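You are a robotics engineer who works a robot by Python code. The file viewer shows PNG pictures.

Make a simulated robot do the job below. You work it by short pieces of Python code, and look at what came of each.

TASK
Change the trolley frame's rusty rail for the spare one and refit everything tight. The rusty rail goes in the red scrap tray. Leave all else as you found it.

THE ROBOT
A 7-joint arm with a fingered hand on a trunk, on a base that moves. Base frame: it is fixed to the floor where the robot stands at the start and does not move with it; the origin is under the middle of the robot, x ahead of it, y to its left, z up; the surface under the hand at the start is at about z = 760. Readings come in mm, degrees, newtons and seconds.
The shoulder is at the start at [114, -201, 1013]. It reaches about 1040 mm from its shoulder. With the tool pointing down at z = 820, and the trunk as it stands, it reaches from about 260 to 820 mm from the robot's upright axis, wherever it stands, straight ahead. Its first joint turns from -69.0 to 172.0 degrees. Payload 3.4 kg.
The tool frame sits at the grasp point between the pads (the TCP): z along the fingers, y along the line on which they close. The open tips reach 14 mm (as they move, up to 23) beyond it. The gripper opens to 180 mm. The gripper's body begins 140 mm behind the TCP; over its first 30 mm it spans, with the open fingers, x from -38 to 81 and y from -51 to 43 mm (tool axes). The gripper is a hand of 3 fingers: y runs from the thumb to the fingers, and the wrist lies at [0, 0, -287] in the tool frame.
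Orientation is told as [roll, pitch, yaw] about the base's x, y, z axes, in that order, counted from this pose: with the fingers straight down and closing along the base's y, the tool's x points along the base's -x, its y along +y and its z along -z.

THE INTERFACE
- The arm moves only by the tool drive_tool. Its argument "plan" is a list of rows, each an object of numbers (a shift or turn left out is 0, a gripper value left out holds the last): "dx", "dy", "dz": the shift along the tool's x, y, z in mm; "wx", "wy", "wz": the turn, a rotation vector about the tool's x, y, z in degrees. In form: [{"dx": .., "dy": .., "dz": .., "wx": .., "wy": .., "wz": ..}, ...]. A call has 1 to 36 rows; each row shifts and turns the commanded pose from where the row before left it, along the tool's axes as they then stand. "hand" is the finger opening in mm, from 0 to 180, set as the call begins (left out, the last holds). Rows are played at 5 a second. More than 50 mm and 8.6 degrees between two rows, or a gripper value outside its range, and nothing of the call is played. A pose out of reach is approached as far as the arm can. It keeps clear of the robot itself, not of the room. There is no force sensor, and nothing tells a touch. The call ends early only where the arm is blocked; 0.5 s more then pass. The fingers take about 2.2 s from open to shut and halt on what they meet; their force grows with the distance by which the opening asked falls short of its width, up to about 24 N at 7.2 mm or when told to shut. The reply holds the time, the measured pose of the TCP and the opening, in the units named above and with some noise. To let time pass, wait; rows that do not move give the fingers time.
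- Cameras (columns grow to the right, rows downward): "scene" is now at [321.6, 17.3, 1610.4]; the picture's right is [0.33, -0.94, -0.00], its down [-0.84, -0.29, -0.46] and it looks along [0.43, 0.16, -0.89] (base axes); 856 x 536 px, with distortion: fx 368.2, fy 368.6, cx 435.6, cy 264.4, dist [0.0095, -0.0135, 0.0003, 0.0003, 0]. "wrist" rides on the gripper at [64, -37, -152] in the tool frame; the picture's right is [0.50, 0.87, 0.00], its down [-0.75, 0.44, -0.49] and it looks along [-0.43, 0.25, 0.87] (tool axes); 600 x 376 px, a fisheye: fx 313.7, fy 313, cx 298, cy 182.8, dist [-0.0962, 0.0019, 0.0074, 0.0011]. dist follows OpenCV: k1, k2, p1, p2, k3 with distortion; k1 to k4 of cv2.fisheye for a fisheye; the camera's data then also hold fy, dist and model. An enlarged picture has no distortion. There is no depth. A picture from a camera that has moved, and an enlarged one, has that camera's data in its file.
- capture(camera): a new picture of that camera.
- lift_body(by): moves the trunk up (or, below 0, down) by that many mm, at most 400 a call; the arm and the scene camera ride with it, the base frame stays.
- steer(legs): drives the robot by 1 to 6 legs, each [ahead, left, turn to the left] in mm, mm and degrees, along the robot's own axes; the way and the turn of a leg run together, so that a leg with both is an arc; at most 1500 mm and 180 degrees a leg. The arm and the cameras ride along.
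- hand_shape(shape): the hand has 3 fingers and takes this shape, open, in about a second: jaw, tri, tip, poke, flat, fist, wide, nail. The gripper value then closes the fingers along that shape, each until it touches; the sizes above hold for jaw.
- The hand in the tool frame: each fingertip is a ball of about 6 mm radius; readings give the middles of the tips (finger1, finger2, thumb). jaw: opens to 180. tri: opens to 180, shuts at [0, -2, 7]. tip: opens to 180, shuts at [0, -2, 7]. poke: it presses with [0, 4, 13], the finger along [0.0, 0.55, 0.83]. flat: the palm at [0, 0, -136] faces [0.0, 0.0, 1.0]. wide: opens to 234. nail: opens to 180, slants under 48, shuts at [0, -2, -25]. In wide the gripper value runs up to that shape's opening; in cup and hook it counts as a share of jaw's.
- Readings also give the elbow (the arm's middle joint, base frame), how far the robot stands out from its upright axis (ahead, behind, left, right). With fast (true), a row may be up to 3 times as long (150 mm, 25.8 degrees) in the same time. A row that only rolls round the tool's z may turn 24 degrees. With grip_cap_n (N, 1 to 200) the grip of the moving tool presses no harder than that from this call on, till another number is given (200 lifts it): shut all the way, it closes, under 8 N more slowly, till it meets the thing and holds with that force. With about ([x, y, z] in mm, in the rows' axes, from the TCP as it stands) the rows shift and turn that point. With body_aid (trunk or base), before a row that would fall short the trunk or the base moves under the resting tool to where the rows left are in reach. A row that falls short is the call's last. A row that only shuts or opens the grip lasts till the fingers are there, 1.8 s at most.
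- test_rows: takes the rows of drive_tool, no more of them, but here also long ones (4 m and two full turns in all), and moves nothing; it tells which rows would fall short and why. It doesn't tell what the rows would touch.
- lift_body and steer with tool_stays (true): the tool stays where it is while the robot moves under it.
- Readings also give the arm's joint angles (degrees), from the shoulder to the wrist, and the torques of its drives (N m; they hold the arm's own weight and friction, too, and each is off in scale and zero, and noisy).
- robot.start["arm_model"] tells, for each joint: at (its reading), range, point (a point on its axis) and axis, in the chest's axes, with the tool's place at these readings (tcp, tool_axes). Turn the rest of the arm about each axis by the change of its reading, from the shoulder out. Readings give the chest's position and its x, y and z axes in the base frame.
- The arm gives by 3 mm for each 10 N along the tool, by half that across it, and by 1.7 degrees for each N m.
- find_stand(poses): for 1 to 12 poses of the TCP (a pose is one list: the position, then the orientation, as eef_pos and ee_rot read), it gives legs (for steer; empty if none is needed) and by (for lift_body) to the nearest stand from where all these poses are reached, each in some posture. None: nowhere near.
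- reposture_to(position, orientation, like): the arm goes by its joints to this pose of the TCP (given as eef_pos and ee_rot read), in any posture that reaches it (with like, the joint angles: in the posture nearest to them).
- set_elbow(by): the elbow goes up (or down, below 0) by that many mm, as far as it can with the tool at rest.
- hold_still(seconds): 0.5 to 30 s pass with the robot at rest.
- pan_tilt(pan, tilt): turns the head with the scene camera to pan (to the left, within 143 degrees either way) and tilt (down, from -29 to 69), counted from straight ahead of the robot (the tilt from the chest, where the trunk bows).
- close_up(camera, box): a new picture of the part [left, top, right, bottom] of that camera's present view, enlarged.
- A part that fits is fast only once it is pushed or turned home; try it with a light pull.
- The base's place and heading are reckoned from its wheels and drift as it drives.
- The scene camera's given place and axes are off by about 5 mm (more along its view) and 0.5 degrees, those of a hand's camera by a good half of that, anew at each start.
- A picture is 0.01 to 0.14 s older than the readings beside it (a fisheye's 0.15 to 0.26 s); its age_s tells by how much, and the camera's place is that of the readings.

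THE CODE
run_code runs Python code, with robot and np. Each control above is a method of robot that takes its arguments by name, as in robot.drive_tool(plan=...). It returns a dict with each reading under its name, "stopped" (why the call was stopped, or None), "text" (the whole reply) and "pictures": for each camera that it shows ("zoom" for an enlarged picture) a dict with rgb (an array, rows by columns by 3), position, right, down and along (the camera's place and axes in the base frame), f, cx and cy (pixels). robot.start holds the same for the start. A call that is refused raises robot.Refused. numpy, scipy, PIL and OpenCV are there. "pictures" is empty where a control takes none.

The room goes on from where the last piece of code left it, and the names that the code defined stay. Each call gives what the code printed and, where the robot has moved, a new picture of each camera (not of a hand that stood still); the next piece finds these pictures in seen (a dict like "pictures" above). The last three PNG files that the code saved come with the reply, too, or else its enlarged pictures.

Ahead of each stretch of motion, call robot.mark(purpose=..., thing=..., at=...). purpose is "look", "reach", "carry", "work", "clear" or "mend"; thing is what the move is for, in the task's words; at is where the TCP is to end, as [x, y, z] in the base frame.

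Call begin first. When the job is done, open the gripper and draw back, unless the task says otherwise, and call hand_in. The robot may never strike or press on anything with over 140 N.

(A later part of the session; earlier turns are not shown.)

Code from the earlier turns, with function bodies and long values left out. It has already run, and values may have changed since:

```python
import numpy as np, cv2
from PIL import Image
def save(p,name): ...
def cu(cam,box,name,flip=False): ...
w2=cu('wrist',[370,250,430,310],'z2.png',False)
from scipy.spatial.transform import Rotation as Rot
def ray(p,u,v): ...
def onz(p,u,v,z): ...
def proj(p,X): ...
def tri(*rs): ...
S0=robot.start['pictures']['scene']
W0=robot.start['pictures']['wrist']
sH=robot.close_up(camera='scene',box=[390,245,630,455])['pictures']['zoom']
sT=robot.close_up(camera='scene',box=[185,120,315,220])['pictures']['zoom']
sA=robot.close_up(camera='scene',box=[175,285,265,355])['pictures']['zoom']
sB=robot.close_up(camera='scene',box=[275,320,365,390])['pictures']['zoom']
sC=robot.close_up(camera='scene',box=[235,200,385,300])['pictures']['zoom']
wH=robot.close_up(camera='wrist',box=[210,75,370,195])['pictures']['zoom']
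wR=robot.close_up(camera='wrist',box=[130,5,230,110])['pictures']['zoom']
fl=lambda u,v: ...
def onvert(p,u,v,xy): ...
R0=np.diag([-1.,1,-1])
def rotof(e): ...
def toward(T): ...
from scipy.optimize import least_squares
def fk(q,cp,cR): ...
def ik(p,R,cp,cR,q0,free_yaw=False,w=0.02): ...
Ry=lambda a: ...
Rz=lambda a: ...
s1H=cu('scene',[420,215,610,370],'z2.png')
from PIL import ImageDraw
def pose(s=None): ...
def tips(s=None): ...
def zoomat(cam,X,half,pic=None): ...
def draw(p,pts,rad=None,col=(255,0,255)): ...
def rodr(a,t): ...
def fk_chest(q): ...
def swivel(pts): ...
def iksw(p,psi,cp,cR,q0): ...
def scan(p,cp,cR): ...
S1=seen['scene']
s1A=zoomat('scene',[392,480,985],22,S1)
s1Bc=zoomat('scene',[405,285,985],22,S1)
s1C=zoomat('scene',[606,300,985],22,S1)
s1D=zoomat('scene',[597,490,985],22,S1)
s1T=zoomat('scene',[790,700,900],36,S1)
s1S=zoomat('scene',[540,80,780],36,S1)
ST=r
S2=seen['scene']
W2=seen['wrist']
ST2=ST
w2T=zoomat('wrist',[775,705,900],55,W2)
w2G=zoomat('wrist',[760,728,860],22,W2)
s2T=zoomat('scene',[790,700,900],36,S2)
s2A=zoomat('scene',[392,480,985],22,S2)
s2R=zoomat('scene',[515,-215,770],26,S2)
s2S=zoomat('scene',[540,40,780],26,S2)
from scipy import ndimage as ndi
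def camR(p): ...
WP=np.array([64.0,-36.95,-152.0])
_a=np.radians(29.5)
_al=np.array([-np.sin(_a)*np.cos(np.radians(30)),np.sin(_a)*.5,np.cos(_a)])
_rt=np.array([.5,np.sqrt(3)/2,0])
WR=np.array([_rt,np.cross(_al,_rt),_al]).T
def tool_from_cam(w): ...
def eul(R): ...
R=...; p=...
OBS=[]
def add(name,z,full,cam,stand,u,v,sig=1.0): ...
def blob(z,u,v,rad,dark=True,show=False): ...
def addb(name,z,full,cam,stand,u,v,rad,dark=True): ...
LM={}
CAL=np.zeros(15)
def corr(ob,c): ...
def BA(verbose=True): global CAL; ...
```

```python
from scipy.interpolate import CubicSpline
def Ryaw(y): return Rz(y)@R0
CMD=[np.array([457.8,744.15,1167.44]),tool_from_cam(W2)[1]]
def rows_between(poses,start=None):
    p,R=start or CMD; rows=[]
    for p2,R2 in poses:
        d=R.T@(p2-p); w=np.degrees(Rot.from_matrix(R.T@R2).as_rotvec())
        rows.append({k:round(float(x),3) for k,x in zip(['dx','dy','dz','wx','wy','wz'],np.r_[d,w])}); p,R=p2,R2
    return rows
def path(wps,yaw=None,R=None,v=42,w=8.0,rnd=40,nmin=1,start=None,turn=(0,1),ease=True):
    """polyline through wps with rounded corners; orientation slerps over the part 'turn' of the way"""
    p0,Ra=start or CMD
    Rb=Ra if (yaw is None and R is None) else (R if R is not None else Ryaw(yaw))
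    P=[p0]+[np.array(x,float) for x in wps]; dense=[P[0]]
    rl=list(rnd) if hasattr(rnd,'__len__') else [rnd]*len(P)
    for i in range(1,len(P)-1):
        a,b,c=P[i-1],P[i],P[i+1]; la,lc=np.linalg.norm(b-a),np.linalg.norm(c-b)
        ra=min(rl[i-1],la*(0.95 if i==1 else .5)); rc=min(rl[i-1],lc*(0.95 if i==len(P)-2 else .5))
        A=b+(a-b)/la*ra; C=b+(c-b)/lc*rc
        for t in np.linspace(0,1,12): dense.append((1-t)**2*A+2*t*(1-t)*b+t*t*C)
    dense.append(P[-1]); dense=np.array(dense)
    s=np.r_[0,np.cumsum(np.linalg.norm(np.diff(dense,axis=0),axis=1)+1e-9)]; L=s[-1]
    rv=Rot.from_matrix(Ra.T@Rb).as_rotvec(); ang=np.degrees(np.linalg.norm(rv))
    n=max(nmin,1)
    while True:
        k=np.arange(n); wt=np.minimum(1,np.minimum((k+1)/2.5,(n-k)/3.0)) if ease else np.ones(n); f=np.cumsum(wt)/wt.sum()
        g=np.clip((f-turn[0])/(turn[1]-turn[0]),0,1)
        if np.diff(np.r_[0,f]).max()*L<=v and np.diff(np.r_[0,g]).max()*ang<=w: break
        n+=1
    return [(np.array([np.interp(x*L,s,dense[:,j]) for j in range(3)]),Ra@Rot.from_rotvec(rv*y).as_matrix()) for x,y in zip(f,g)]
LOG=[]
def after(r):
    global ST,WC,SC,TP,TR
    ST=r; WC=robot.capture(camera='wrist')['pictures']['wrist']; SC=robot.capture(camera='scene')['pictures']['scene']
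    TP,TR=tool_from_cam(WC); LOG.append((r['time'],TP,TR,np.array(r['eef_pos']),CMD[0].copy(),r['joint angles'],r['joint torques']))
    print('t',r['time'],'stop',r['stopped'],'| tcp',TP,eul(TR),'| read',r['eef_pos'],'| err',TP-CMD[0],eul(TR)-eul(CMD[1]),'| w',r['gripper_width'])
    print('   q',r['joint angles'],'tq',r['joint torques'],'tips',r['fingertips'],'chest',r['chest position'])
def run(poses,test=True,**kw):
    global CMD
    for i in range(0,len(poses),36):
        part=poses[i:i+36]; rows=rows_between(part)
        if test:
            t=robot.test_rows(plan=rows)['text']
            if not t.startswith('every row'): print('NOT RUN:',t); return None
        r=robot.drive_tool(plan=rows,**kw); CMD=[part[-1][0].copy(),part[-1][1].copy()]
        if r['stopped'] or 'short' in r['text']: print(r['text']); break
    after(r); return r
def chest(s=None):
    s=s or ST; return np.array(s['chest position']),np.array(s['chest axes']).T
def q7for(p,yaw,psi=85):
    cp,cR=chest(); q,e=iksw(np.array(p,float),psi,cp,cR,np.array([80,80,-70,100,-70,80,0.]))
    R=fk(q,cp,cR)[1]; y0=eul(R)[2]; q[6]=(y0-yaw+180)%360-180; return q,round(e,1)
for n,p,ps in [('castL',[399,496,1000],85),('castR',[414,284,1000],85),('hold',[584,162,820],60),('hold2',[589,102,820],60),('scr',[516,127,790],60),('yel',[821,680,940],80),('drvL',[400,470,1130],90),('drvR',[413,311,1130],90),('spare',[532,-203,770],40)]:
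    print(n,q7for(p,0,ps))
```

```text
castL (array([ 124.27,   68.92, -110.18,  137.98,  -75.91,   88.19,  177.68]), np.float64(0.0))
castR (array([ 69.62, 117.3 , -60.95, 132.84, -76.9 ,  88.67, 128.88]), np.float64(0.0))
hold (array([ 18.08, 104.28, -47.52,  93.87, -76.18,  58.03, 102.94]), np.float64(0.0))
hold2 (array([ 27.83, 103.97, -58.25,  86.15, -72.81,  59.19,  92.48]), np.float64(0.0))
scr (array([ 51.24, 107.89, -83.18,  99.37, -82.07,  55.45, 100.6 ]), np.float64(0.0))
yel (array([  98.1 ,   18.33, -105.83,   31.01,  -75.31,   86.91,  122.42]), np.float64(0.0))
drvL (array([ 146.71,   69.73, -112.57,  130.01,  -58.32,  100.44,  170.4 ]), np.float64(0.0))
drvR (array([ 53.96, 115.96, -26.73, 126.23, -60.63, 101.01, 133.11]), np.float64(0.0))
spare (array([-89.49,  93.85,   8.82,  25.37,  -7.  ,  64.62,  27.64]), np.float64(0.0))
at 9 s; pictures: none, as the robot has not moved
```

```python
robot.mark(purpose='reach',thing='left caster',at=[398,496,1075])
r=run(path([[410,530,1150],[398,496,1075]],yaw=94.3,rnd=70),hand=76)
W3=WC;S3=SC
w3=zoomat('wrist',[399,485,985],40,WC); w3b=zoomat('wrist',[414,295,985],30,WC); s3=zoomat('scene',[399,490,1030],45,SC)
save(np.hstack([draw(w3,[LM['scrL'],LM['hubL']]+tips()),draw(w3b,[LM['scrR'],LM['hubR']])]),'z1.png'); save(draw(s3,tips(),6),'z2.png')
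```

```text
t 11.9 stop None | tcp [ 397.77  498.61 1074.35] [ 0.13  0.12 94.28] | read [396.2, 497.4, 1075.7] | err [-0.23  2.61 -0.65] [ 0.13  0.12 -0.02] | w 75.3
   q [115.4, 66.1, -86.9, 134.4, -66.9, 100.6, 87.1] tq [14.28, -4.5, 5.97, -2.88, 0.92, -0.04, -0.07] tips [[37.7, 21.6, 6.8], [-38.7, 22.5, 8.6], [0.3, -43.9, 6.5]] chest [72.5, 587.6, 1218.0]
Traceback (most recent call last):
  File "code22", line 5, in <module>
    w3=zoomat('wrist',[399,485,985],40,WC); w3b=zoomat('wrist',[414,295,985],30,WC); s3=zoomat('scene',[399,490,1030],45,SC)
                                                ~~~~~~^^^^^^^^^^^^^^^^^^^^^^^^^^^^^
  File "code14", line 13, in zoomat
    return robot.close_up(camera=cam,box=[int(round(x)) for x in b])['pictures']['zoom']
           ~~~~~~~~~~~~~~^^^^^^^^^^^^^^^^^^^^^^^^^^^^^^^^^^^^^^^^^^^
Refused: -38 is not a number from 0 to 376
at 12 s; pictures: scene, wrist, 085_zoom.png
```

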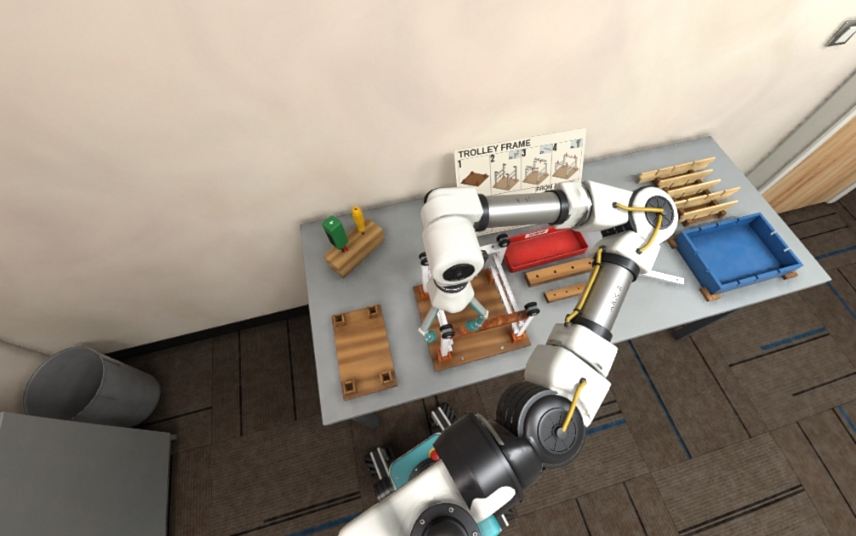

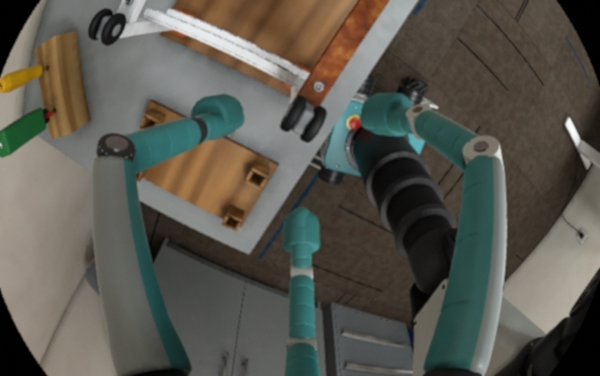

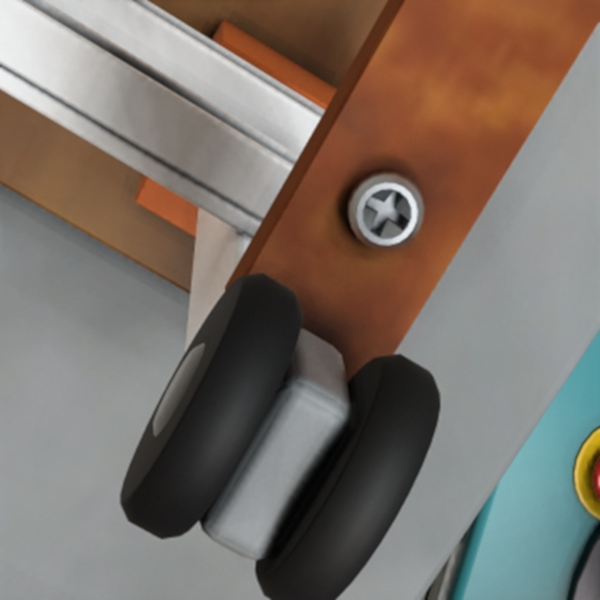

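```python
def zoomat(cam,X,half,pic=None):
    pic=pic or (WC if cam=='wrist' else SC)
    u,v=proj(pic,X); W,H=(856,536) if cam=='scene' else (600,376)
    hw,hh=(half*1.6,half) if cam=='scene' else (half,half)
    u=np.clip(u,hw,W-hw); v=np.clip(v,hh,H-hh)
    return robot.close_up(camera=cam,box=[int(round(x)) for x in [u-hw,v-hh,u+hw,v+hh]])['pictures']['zoom']
def cal(z,full,cam):
    """picture dict with the fitted mount correction applied"""
    k=0 if cam=='scene' else 6; Rf=camR(full); D=Rf@Rot.from_rotvec(np.radians(CAL[k+3:k+6])).as_matrix()@Rf.T
    c=dict(z); c['position']=np.array(z['position'])+Rf@CAL[k:k+3]
    for a in ('right','down','along'): c[a]=D@np.array(z[a])
    return c
w3f=zoomat('wrist',LM['hubFL']+[14,-10,-10],30); w3t=zoomat('wrist',[790,715,900],45)
s3R=zoomat('scene',[414,295,985],22); s3L=zoomat('scene',[399,490,1010],30); s3C=zoomat('scene',[612,305,985],22); s3S=zoomat('scene',[550,110,780],28)
save(np.hstack([draw(cal(w3,WC,'wrist'),[LM['scrL']]),draw(cal(w3f,WC,'wrist'),[LM['hubFL'],LM['scrFL']]),draw(cal(w3t,WC,'wrist'),[LM['gtop'],LM['ytop']])]),'z1.png')
save(np.hstack([draw(cal(s3L,SC,'scene'),tips()+[LM['scrL'],LM['hubL']],6),draw(cal(s3R,SC,'scene'),[LM['scrR'],LM['hubR']])]),'z2.png')
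save(np.hstack([draw(cal(s3C,SC,'scene'),[LM['scrFL'],LM['hubFR']]),draw(cal(s3S,SC,'scene'),[LM[k] for k in 'c1 c2 c3 s1 s2 s3 s4'.split()])]),'z3.png')
```

```text
at 12 s; pictures: z1.png, z2.png, z3.png
```

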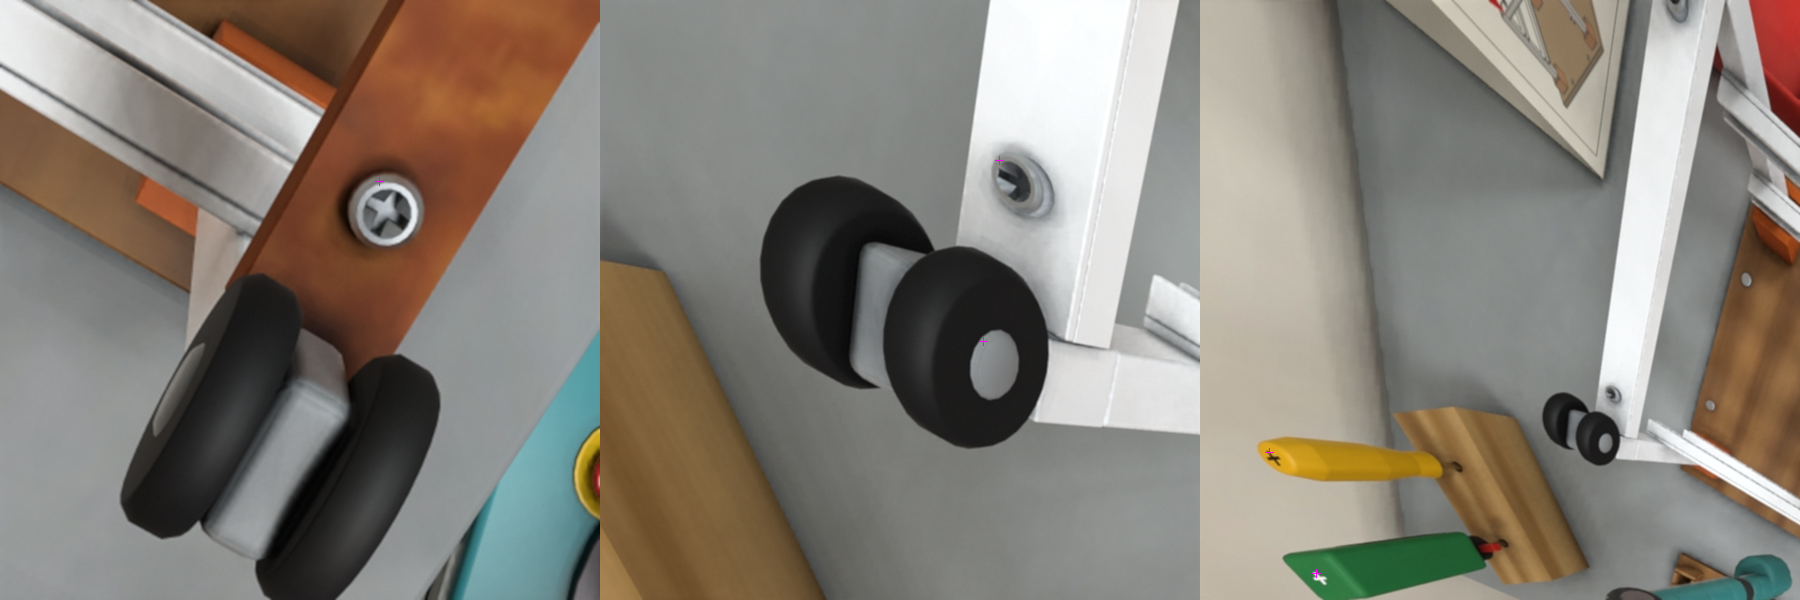

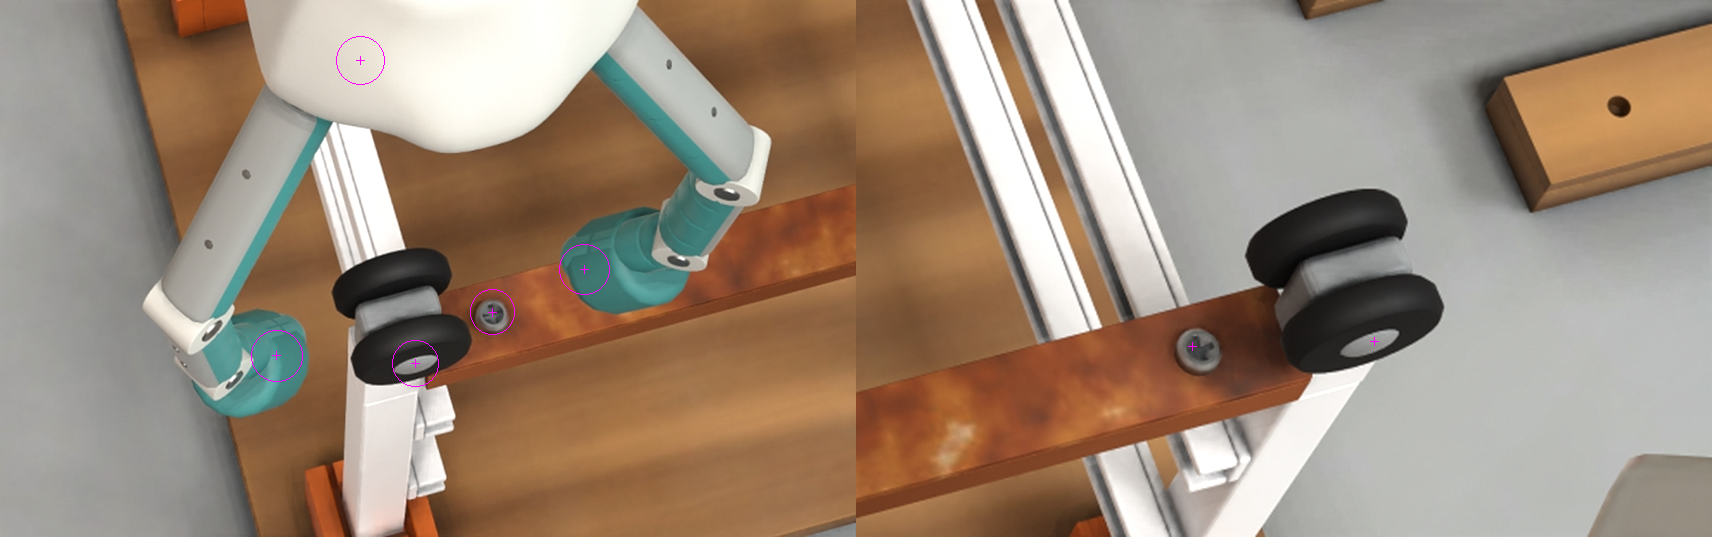

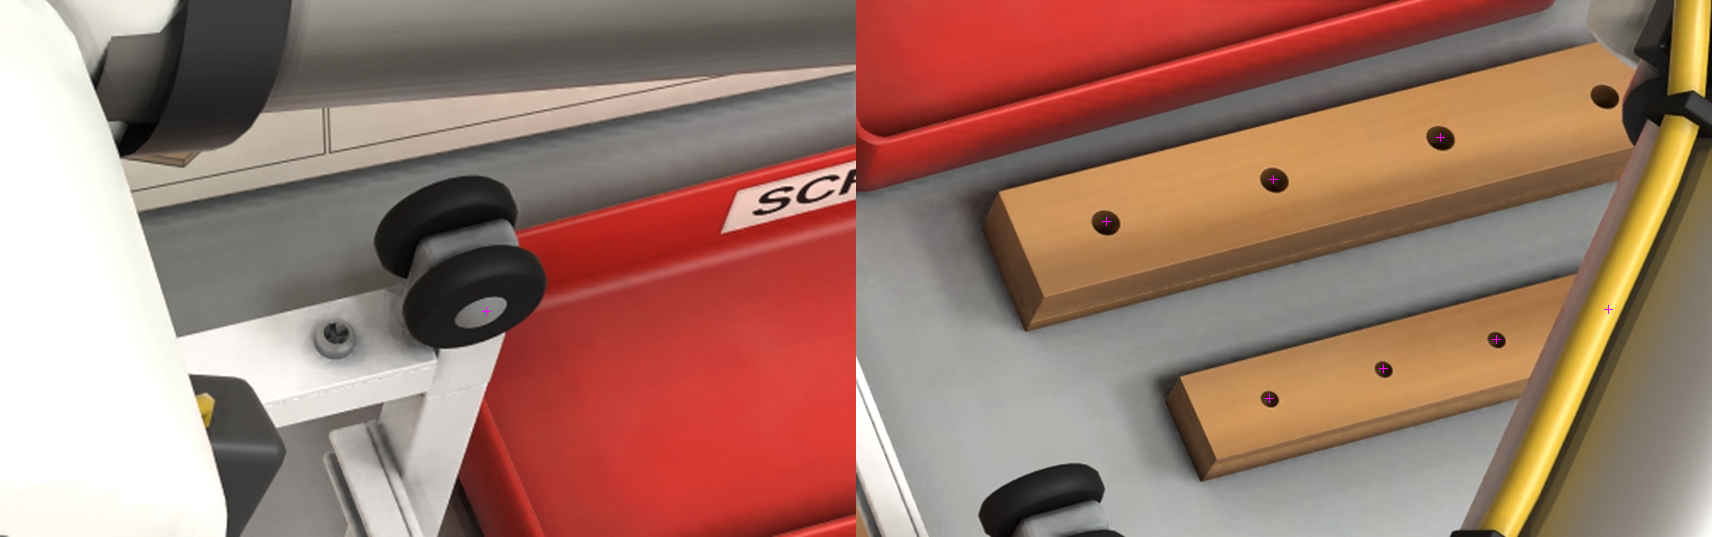

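```python
add('scrL',w3,W3,'wrist',1,385,214,1.5);add('hubFL',w3f,W3,'wrist',1,394,364);add('scrFL',w3f,W3,'wrist',1,416,181,3)
add('ytop',w3t,W3,'wrist',1,73,458);add('gtop',w3t,W3,'wrist',1,119,578)
add('scrL',s3L,S3,'scene',1,492,313,1.5);add('hubL',s3L,S3,'scene',1,416,365)
add('scrR',s3R,S3,'scene',1,345,348,2);add('hubR',s3R,S3,'scene',1,513,343)
add('scrFR',s3C,S3,'scene',1,336,333,2);add('hubFR',s3C,S3,'scene',1,481,312)
for n,u,v in [('c1',250,222),('c2',418,180),('c3',584,138),('s1',414,399),('s2',528,369),('s3',641,340)]: addb(n,s3S,S3,'scene',1,u,v,21)
BA()
d=LM['hubL']-LM['hubR']; FA=np.degrees(np.arctan2(-d[0],d[1])); print('frame angle',FA, np.linalg.norm(d))
d=LM['scrL']-LM['scrR']; print(np.degrees(np.arctan2(-d[0],d[1])), np.linalg.norm(d))
ex=Rz(FA)[:,0]; ey=Rz(FA)[:,1]; ez=np.array([0,0,1.])
print('hub rel screw',Rz(-FA)@(LM['hubL']-LM['scrL']),Rz(-FA)@(LM['hubR']-LM['scrR']))
print('far hub of left',Rz(-FA)@(onz(cal(w3,W3,'wrist'),179,389,LM['hubL'][2])-LM['scrL']))
```

```text
c1 [581.41 163.43 785.85] sd [0.87 0.62 3.71] res [0.26 0.12 0.01 0.09]
c2 [585.92 103.5  785.9 ] sd [0.89 0.65 3.69] res [0.09 0.07 0.07 0.08 0.1 ]
c3 [590.49  43.56 785.83] sd [0.96 0.72 3.72] res [0.07 0.09 0.09 0.1 ]
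c4 [595.04 -16.38 785.89] sd [1.08 0.8  3.82] res [0.13 0.18 0.02]
gtop [761.48 746.17 984.37] sd [0.97 0.88 3.52] res [0.09 0.15 0.44 0.62 0.51]
hubFL [582.13 510.64 992.95] sd [1.12 1.11 3.84] res [0.05 0.1  0.06]
hubFR [597.68 299.45 993.28] sd [0.75 0.6  3.49] res [0.25 0.25 0.27 0.15]
hubL [382.67 495.96 992.71] sd [0.61 0.5  3.39] res [0.18 0.19 0.25 0.22]
hubR [398.46 284.45 992.64] sd [0.67 0.55 3.44] res [0.2  0.14 0.11]
r1 [ 565.33 -130.01  772.5 ] sd [1.21 1.15 4.12] res [0.18 0.08 0.18 0.09]
r2 [ 492.6  -272.46  772.44] sd [1.26 1.7  4.44] res [0.34 0.23 0.12 0.06]
s1 [513.87 128.21 777.95] sd [0.79 0.62 3.66] res [0.34 0.05 0.05 0.14 0.08]
s2 [516.83  88.33 778.11] sd [0.86 0.7  3.72] res [0.31 0.1  0.1  0.09]
s3 [519.88  48.34 777.96] sd [0.88 0.7  3.71] res [0.09 0.1  0.11 0.08]
s4 [522.86   8.41 778.12] sd [0.95 0.75 3.79] res [0.28 0.12 0.07 0.07]
scrFL [597.85 486.16 973.24] sd [1.32 1.28 3.98] res [0.37 0.26 0.6 ]
scrFR [609.73 326.22 973.32] sd [0.94 0.64 3.58] res [0.07 0.11]
scrL [398.23 471.13 973.68] sd [0.58 0.44 3.36] res [0.23 0.06 0.18 0.09 0.13]
scrR [410.18 311.31 973.45] sd [0.68 0.56 3.46] res [0.48 0.18 0.38]
ytop [818.   679.97 953.4 ] sd [1.13 1.05 3.63] res [0.27 0.2  0.12 0.51]
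scene [ 0.01  2.69  6.75  0.28  0.02 -0.4 ] wrist [-1.22 -0.06 -3.8   0.08 -0.18 -0.25] odo [7.   8.69 0.51]
 sd [1.03 1.8  2.97 0.05 0.06 0.08 1.04 1.77 2.99 0.16 0.14 0.09 0.63 0.68
 0.04]
frame angle 4.26912846547725 212.1018005195747
4.27816667852768 160.2692640153317
hub rel screw [-13.66  25.92  19.04] [-13.69 -25.91  19.19]
far hub of left [13.08 25.75 19.04]
at 12 s; pictures: none, as the robot has not moved
```

```python
def rebase():
    global CMD
    CMD=[TP.copy(),TR.copy()]
rebase()
CL=LM['hubL']+13.6*ex; CR=LM['hubR']+13.6*ex
GL=CL-4.7*ex+[0,0,6.8]; print(GL)
robot.mark(purpose='reach',thing='left caster',at=list(GL))
r=run(path([GL+[0,0,35],GL],yaw=FA+90,v=25,rnd=20),hand=54)
W4=WC;S4=SC
w4=zoomat('wrist',CL,75); s4=zoomat('scene',CL,26); w4s=zoomat('wrist',LM['scrL'],25)
save(np.hstack([draw(cal(w4,WC,'wrist'),tips()+[CL+13.6*ex],6),draw(cal(w4s,WC,'wrist'),[LM['scrL']])]),'z1.png'); save(draw(cal(s4,SC,'scene'),tips()+[LM['hubL']],6),'z2.png')
```

```text
[391.55 496.63 999.51]
t 13.5 stop None | tcp [ 391.31  495.61 1001.04] [-0.01 -0.22 94.32] | read [390.3, 496.2, 1000.9] | err [-0.24 -1.02  1.53] [-0.01 -0.22  0.05] | w 53.5
   q [108.9, 68.9, -92.5, 139.9, -77.1, 93.5, 87.8] tq [13.08, -2.29, 5.89, -1.19, 0.95, -0.07, -0.1] tips [[27.7, 16.2, 6.4], [-28.6, 16.7, 7.8], [0.2, -32.8, 7.2]] chest [72.6, 588.0, 1217.9]
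at 14 s; pictures: scene, wrist, z1.png, z2.png
```

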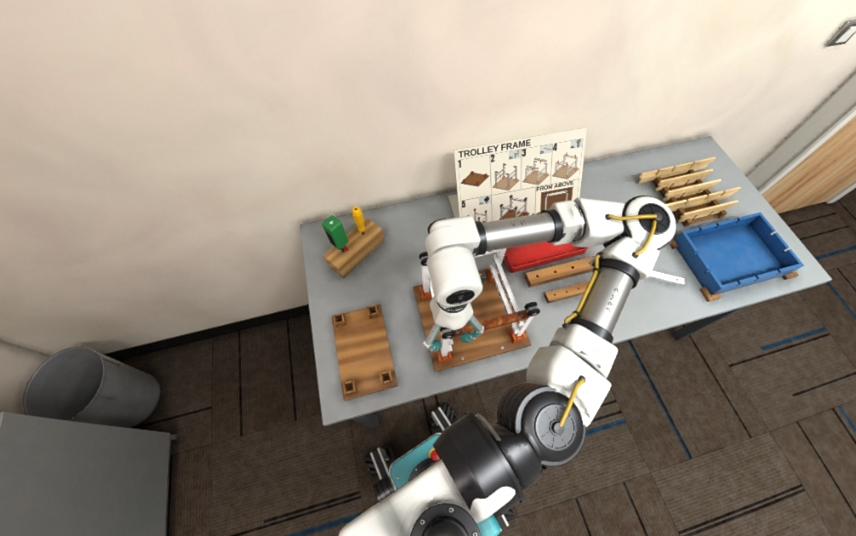

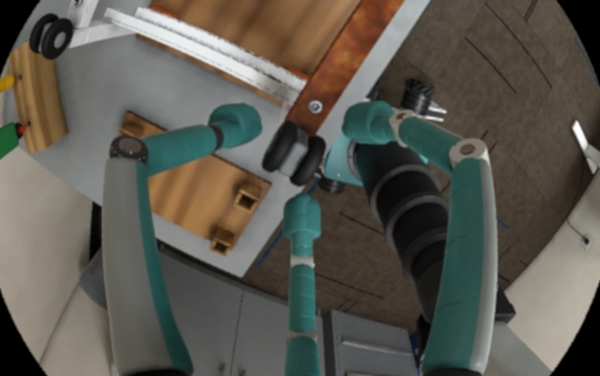

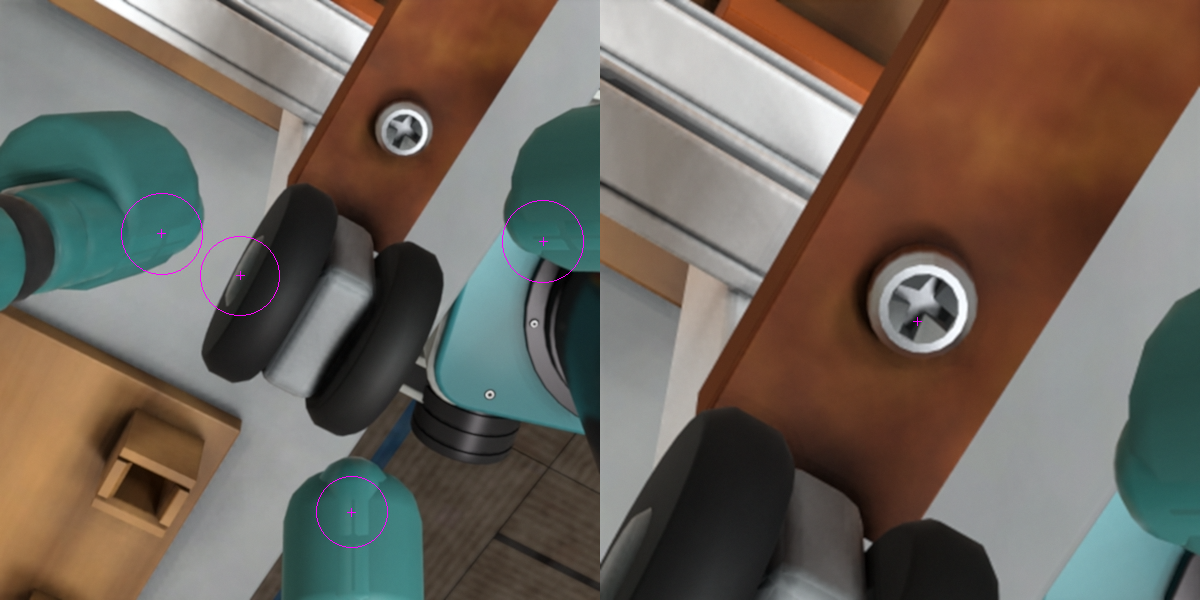

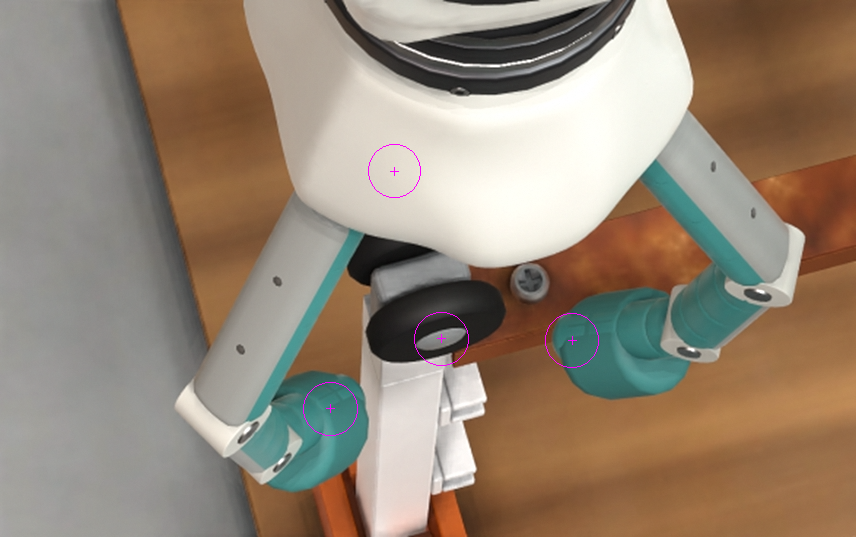

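```python
def tips(): return [TP+TR@np.array(t) for t in ST['fingertips']]
add('scrL',w4s,W4,'wrist',1,323,304,1.5)
BA(['scrL','hubL','scrR','hubR'])
CL=LM['hubL']+13.6*ex; CR=LM['hubR']+13.6*ex
GL=CL-4.7*ex+[0,0,6.8]; print(GL,TP)
rebase()
robot.mark(purpose='reach',thing='left caster',at=list(GL))
r=run([(GL,Ryaw(FA+90))]*5,hand=20)
print([Rz(-FA)@(t-CL) for t in tips()])
w5=zoomat('wrist',CL,60); s5=zoomat('scene',CL,26)
save(draw(cal(w5,WC,'wrist'),tips()+[CL+13.6*ex],6),'z1.png'); save(draw(cal(s5,SC,'scene'),tips()+[LM['hubL']],6),'z2.png')
```

```text
hubL [382.2  496.12 990.82] sd [0.62 0.56 3.29] res [0.19 0.2  0.25 0.22]
hubR [398.13 284.52 990.56] sd [0.68 0.6  3.32] res [0.18 0.12 0.09]
scrL [397.76 471.25 971.65] sd [0.6  0.51 3.25] res [0.21 0.1  0.18 0.83 0.14 0.34]
scrR [409.84 311.41 971.37] sd [0.69 0.61 3.35] res [0.49 0.19 0.4 ]
scene [ 0.42  3.63  7.96  0.26 -0.01 -0.41] wrist [-1.43  1.2  -1.58  0.36 -0.13 -0.23] odo [7.17 8.71 0.52]
 sd [1.06 1.78 2.89 0.05 0.05 0.08 0.91 1.75 2.86 0.15 0.13 0.09 0.64 0.69
 0.04]
[391.08 496.78 997.62] [ 391.31  495.61 1001.04]
t 15.1 stop None | tcp [390.62 495.35 997.77] [-0.04 -0.17 94.4 ] | read [389.0, 492.0, 997.9] | err [-0.46 -1.43  0.15] [-0.04 -0.17  0.13] | w 29.1
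   q [108.5, 68.9, -92.7, 140.1, -77.7, 93.3, 88.0] tq [13.32, -3.31, 6.07, -1.43, 1.05, -1.29, -0.06] tips [[9.2, 4.2, 4.7], [-10.8, 11.5, 5.3], [0.0, -19.2, 5.6]] chest [71.4, 588.0, 1217.0]
[array([ -9.44, -10.59,   2.22]), array([-16.78,   9.4 ,   1.67]), array([13.94, -1.33,  1.36])]
at 15 s; pictures: scene, wrist, z1.png, z2.png
```

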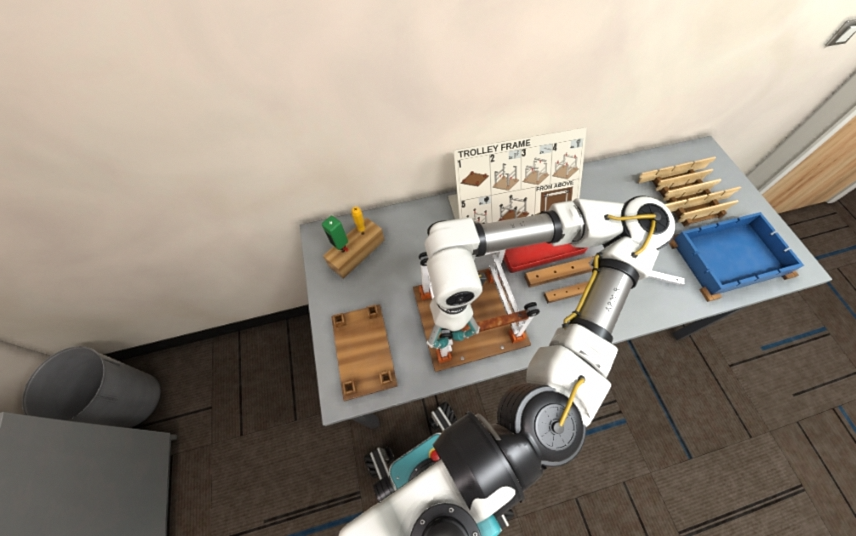

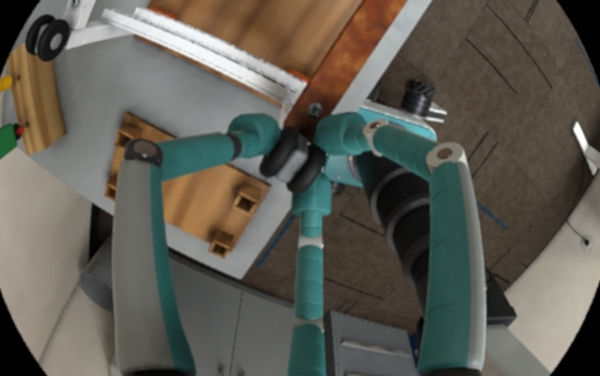

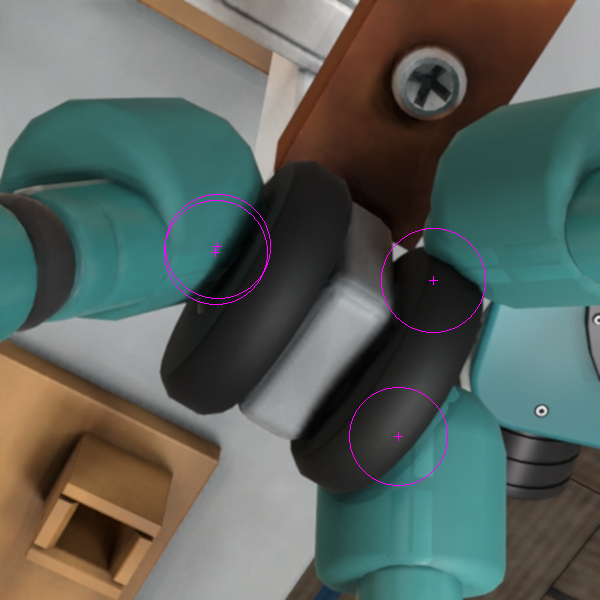

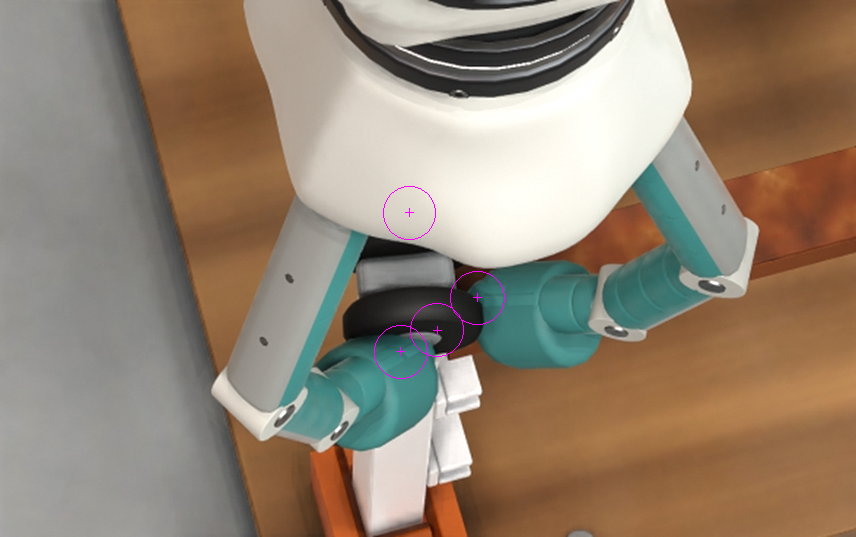

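```python
TP5,TR5=TP.copy(),TR.copy(); W5=WC
robot.mark(purpose='work',thing='left caster',at=list(GL+[0,0,12]))
r=run(path([GL+[0,0,12]],v=3.5))
w6=zoomat('wrist',CL+[0,0,12],60); s6=zoomat('scene',CL+[0,0,5],26)
save(np.hstack([w5['rgb'],w6['rgb']]),'z1.png'); save(np.hstack([s5['rgb'],s6['rgb']]),'z2.png')
```

```text
t 16.6 stop None | tcp [ 392.11  493.94 1004.47] [-0.12  0.23 94.21] | read [391.2, 492.9, 1004.7] | err [ 1.04 -2.84 -5.15] [-0.12  0.23 -0.06] | w 29.2
   q [109.2, 68.2, -91.9, 139.7, -76.5, 94.5, 88.5] tq [15.96, -4.34, 8.55, -2.49, 2.0, -1.63, -0.09] tips [[8.2, 4.9, 5.1], [-15.9, 7.2, 6.6], [-0.3, -20.6, 6.4]] chest [73.4, 586.8, 1217.8]
at 17 s; pictures: scene, wrist, z1.png, z2.png
```

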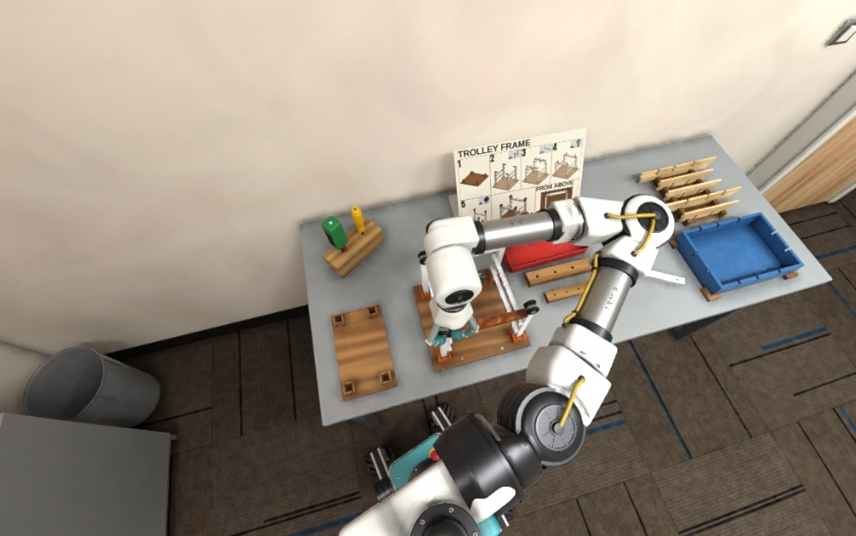

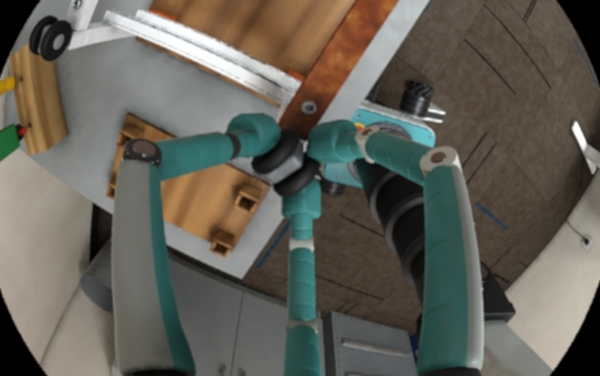

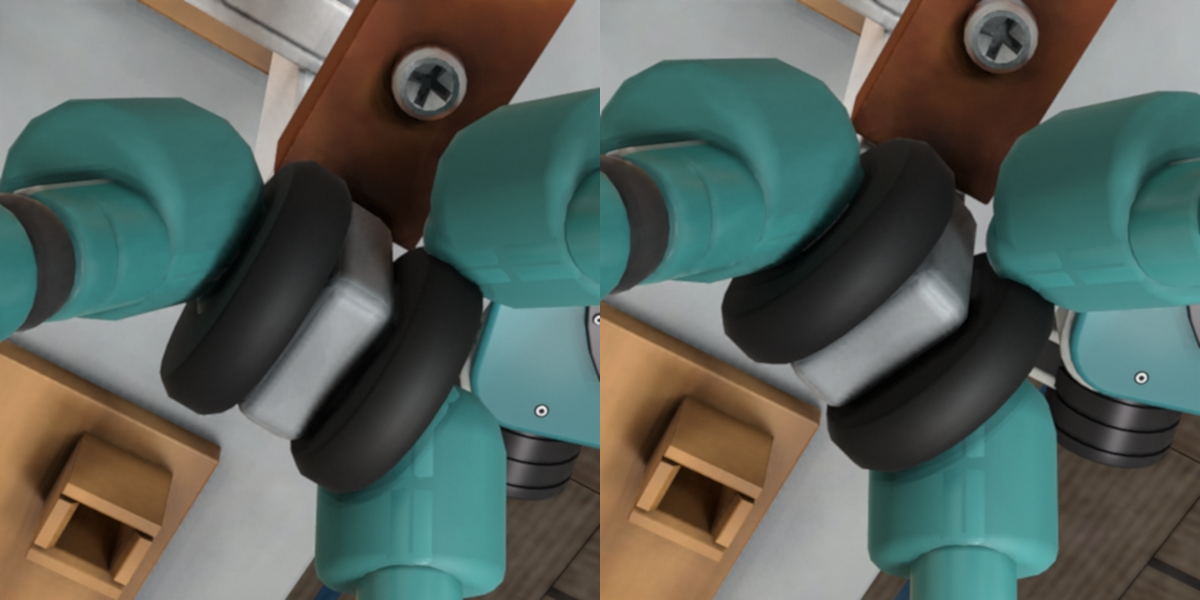

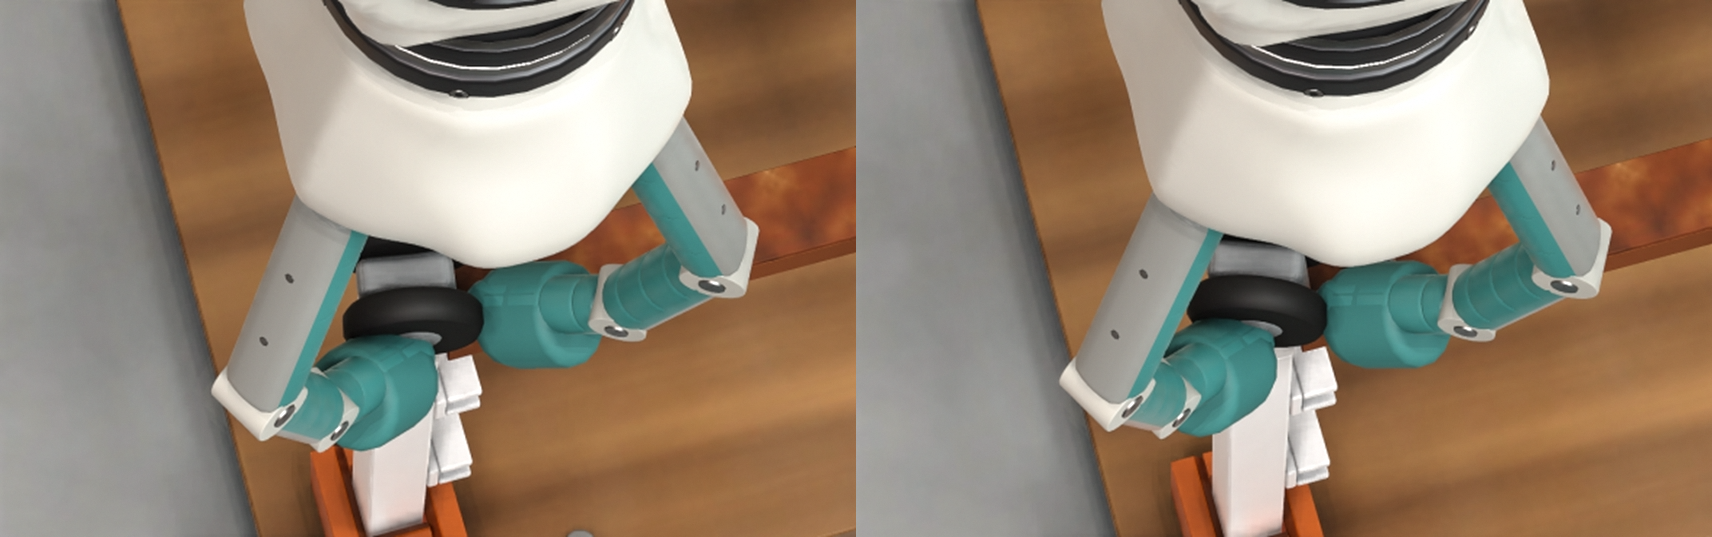

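```python
W6=WC;S6=SC
def circ(c,ax,rad,n=48):
    ax=ax/np.linalg.norm(ax); a=np.cross(ax,[0.3,0.2,1] if abs(ax[2])<.9 else [1,0,0]); a/=np.linalg.norm(a); b=np.cross(ax,a)
    return [c+rad*(a*np.cos(t)+b*np.sin(t)) for t in np.linspace(0,2*np.pi,n+1)]
def polys(p,PL,col=(255,0,255),img=None):
    im=Image.fromarray(p['rgb'] if img is None else img); d=ImageDraw.Draw(im)
    for P in PL: d.line([tuple(proj(p,X)) for X in P],fill=col)
    return np.array(im)
def castermodel(c,R):
    a=R[:,0]; L=[]
    for s in (-1,1): L+= [circ(c+s*9.3*a,a,17.3),circ(c+s*13.6*a,a,6)]
    L.append([c+R@np.array(x) for x in [(-5,-11,9),(5,-11,9),(5,11,9),(-5,11,9),(-5,-11,9)]])
    return L
w6s=zoomat('wrist',LM['scrL'],25); s6R=zoomat('scene',LM['scrR'],22)
print('screw now',onz(cal(w6,W6,'wrist'),400,36,LM['scrL'][2]),LM['scrL'])
A=polys(cal(w4,W4,'wrist'),castermodel(CL,Rz(FA))); B=polys(cal(w6,W6,'wrist'),castermodel(CL,Rz(FA-23)))
B=polys(cal(w6,W6,'wrist'),castermodel(CL+[0,0,6],Rz(FA-23)),(0,255,0),B)
save(np.hstack([A,B,draw(cal(w6s,W6,'wrist'),[LM['scrL']])]),'z1.png')
A=polys(cal(s4,S4,'scene'),castermodel(CL,Rz(FA))); B=polys(cal(s6,S6,'scene'),castermodel(CL,Rz(FA-23)))
B=polys(cal(s6,S6,'scene'),castermodel(CL+[0,0,6],Rz(FA-23)),(0,255,0),B)
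save(np.hstack([A,B]),'z2.png'); save(draw(cal(s6R,S6,'scene'),[LM['scrR'],LM['hubR']]),'z3.png')
def jac(q,cp,cR):
    J=[];p0,R0_,_=fk(q,cp,cR)
    for i in range(7):
        q2=np.array(q,float);q2[i]+=.01;p,R,_=fk(q2,cp,cR); J.append(np.r_[(p-p0)/1000,Rot.from_matrix(R@R0_.T).as_rotvec()]/np.radians(.01))
    return np.array(J).T
def force(tq0):
    J=jac(ST['joint angles'],*chest()); w=np.array([.3,.3,.6,.6,2,2,2])
    return np.linalg.lstsq(J[:3].T*w[:,None],(np.array(ST['joint torques'])-tq0)*w,rcond=None)[0]
print('force by hand',force(np.array([13.08,-2.29,5.89,-1.19,0.95,-0.07,-0.1])))
```

```text
screw now [400.74 472.91 971.65] [397.76 471.25 971.65]
force by hand [-1.65  5.46 10.2 ]
at 17 s; pictures: z1.png, z2.png, z3.png
```

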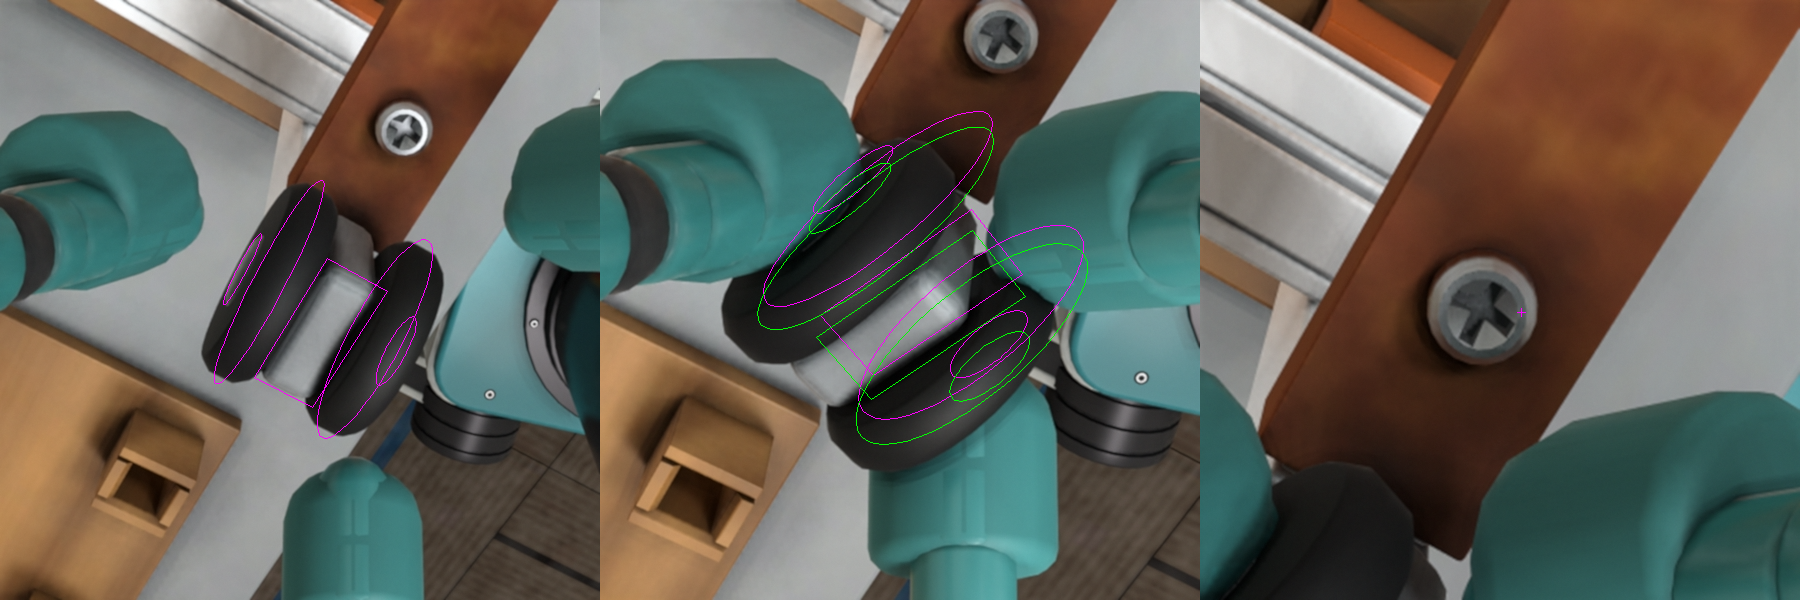

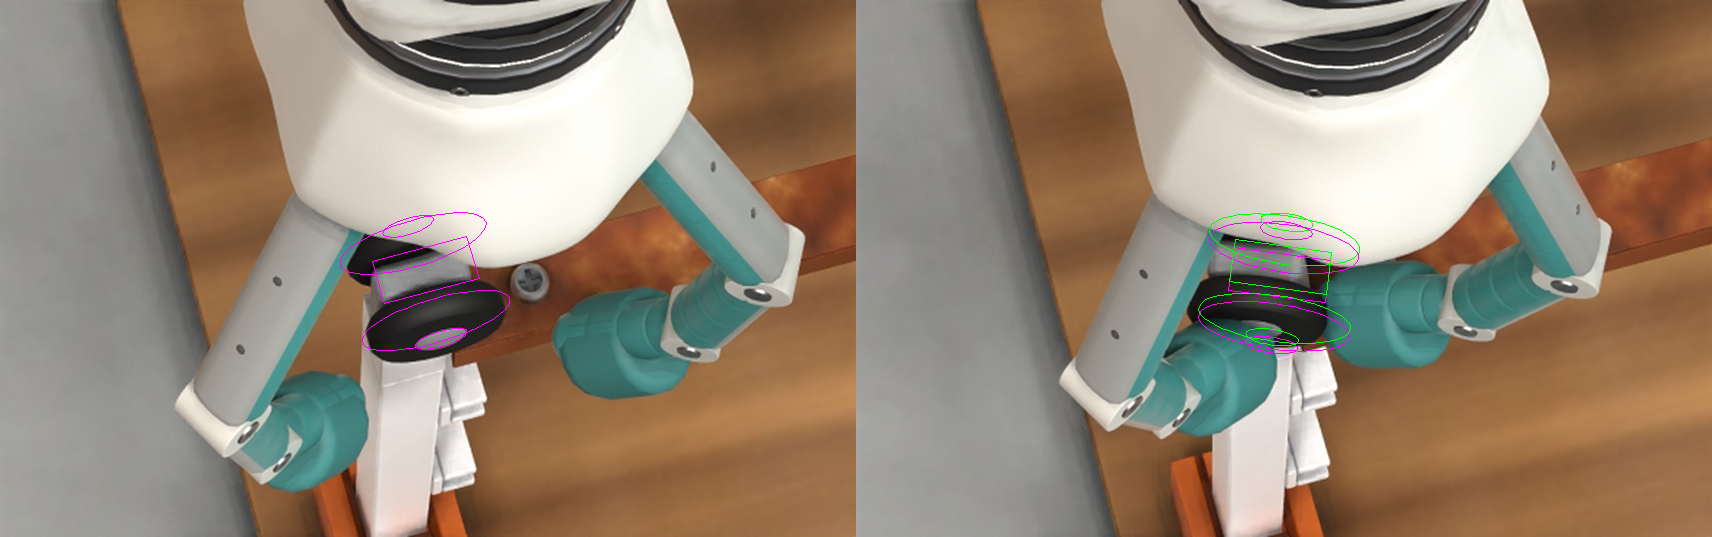

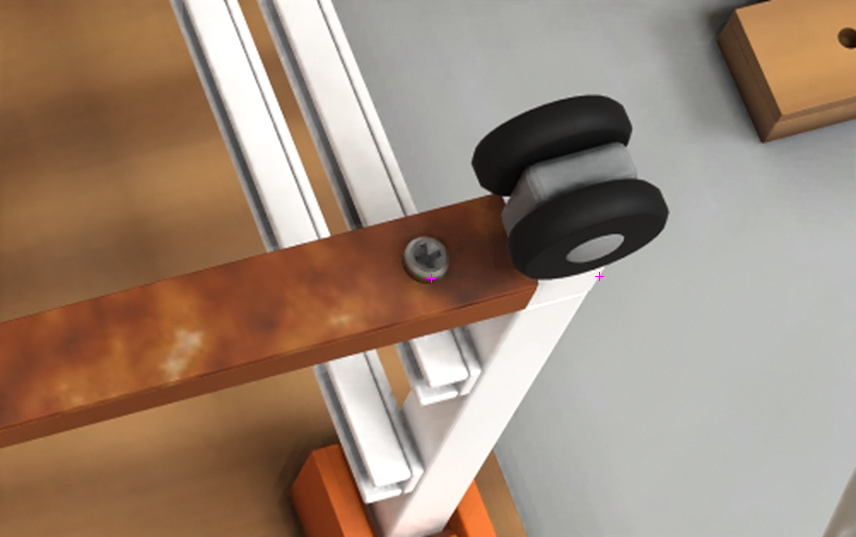

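```python
s6S=zoomat('scene',[550,110,780],28); s6C=zoomat('scene',[612,305,985],22); s6J=cu('scene',[405,295,545,385],'z0.png')
save(np.hstack([draw(cal(s6C,SC,'scene'),[LM['scrFR'],LM['hubFR']]),draw(cal(s6S,SC,'scene'),[LM[k] for k in 'c1 c2 c3 s1 s2 s3 s4'.split()])]),'z1.png')
def crop(p,b,k=6): return cv2.resize(p['rgb'][b[1]:b[3],b[0]:b[2]],None,fx=k,fy=k,interpolation=cv2.INTER_CUBIC)
b=[405,225,555,385]
save(np.hstack([crop(S4,b),crop(S6,b)]),'z2.png'); save(s6J,'z3.png')
print(S4['position'],S6['position'],S4['along']*100,S6['along']*100)
```

```text
[ 140.   574.2 1832. ] [ 142.2  571.  1831.8] [ 45.65  -8.79 -88.54] [ 45.54  -8.63 -88.61]
at 17 s; pictures: z1.png, z2.png, z3.png
```

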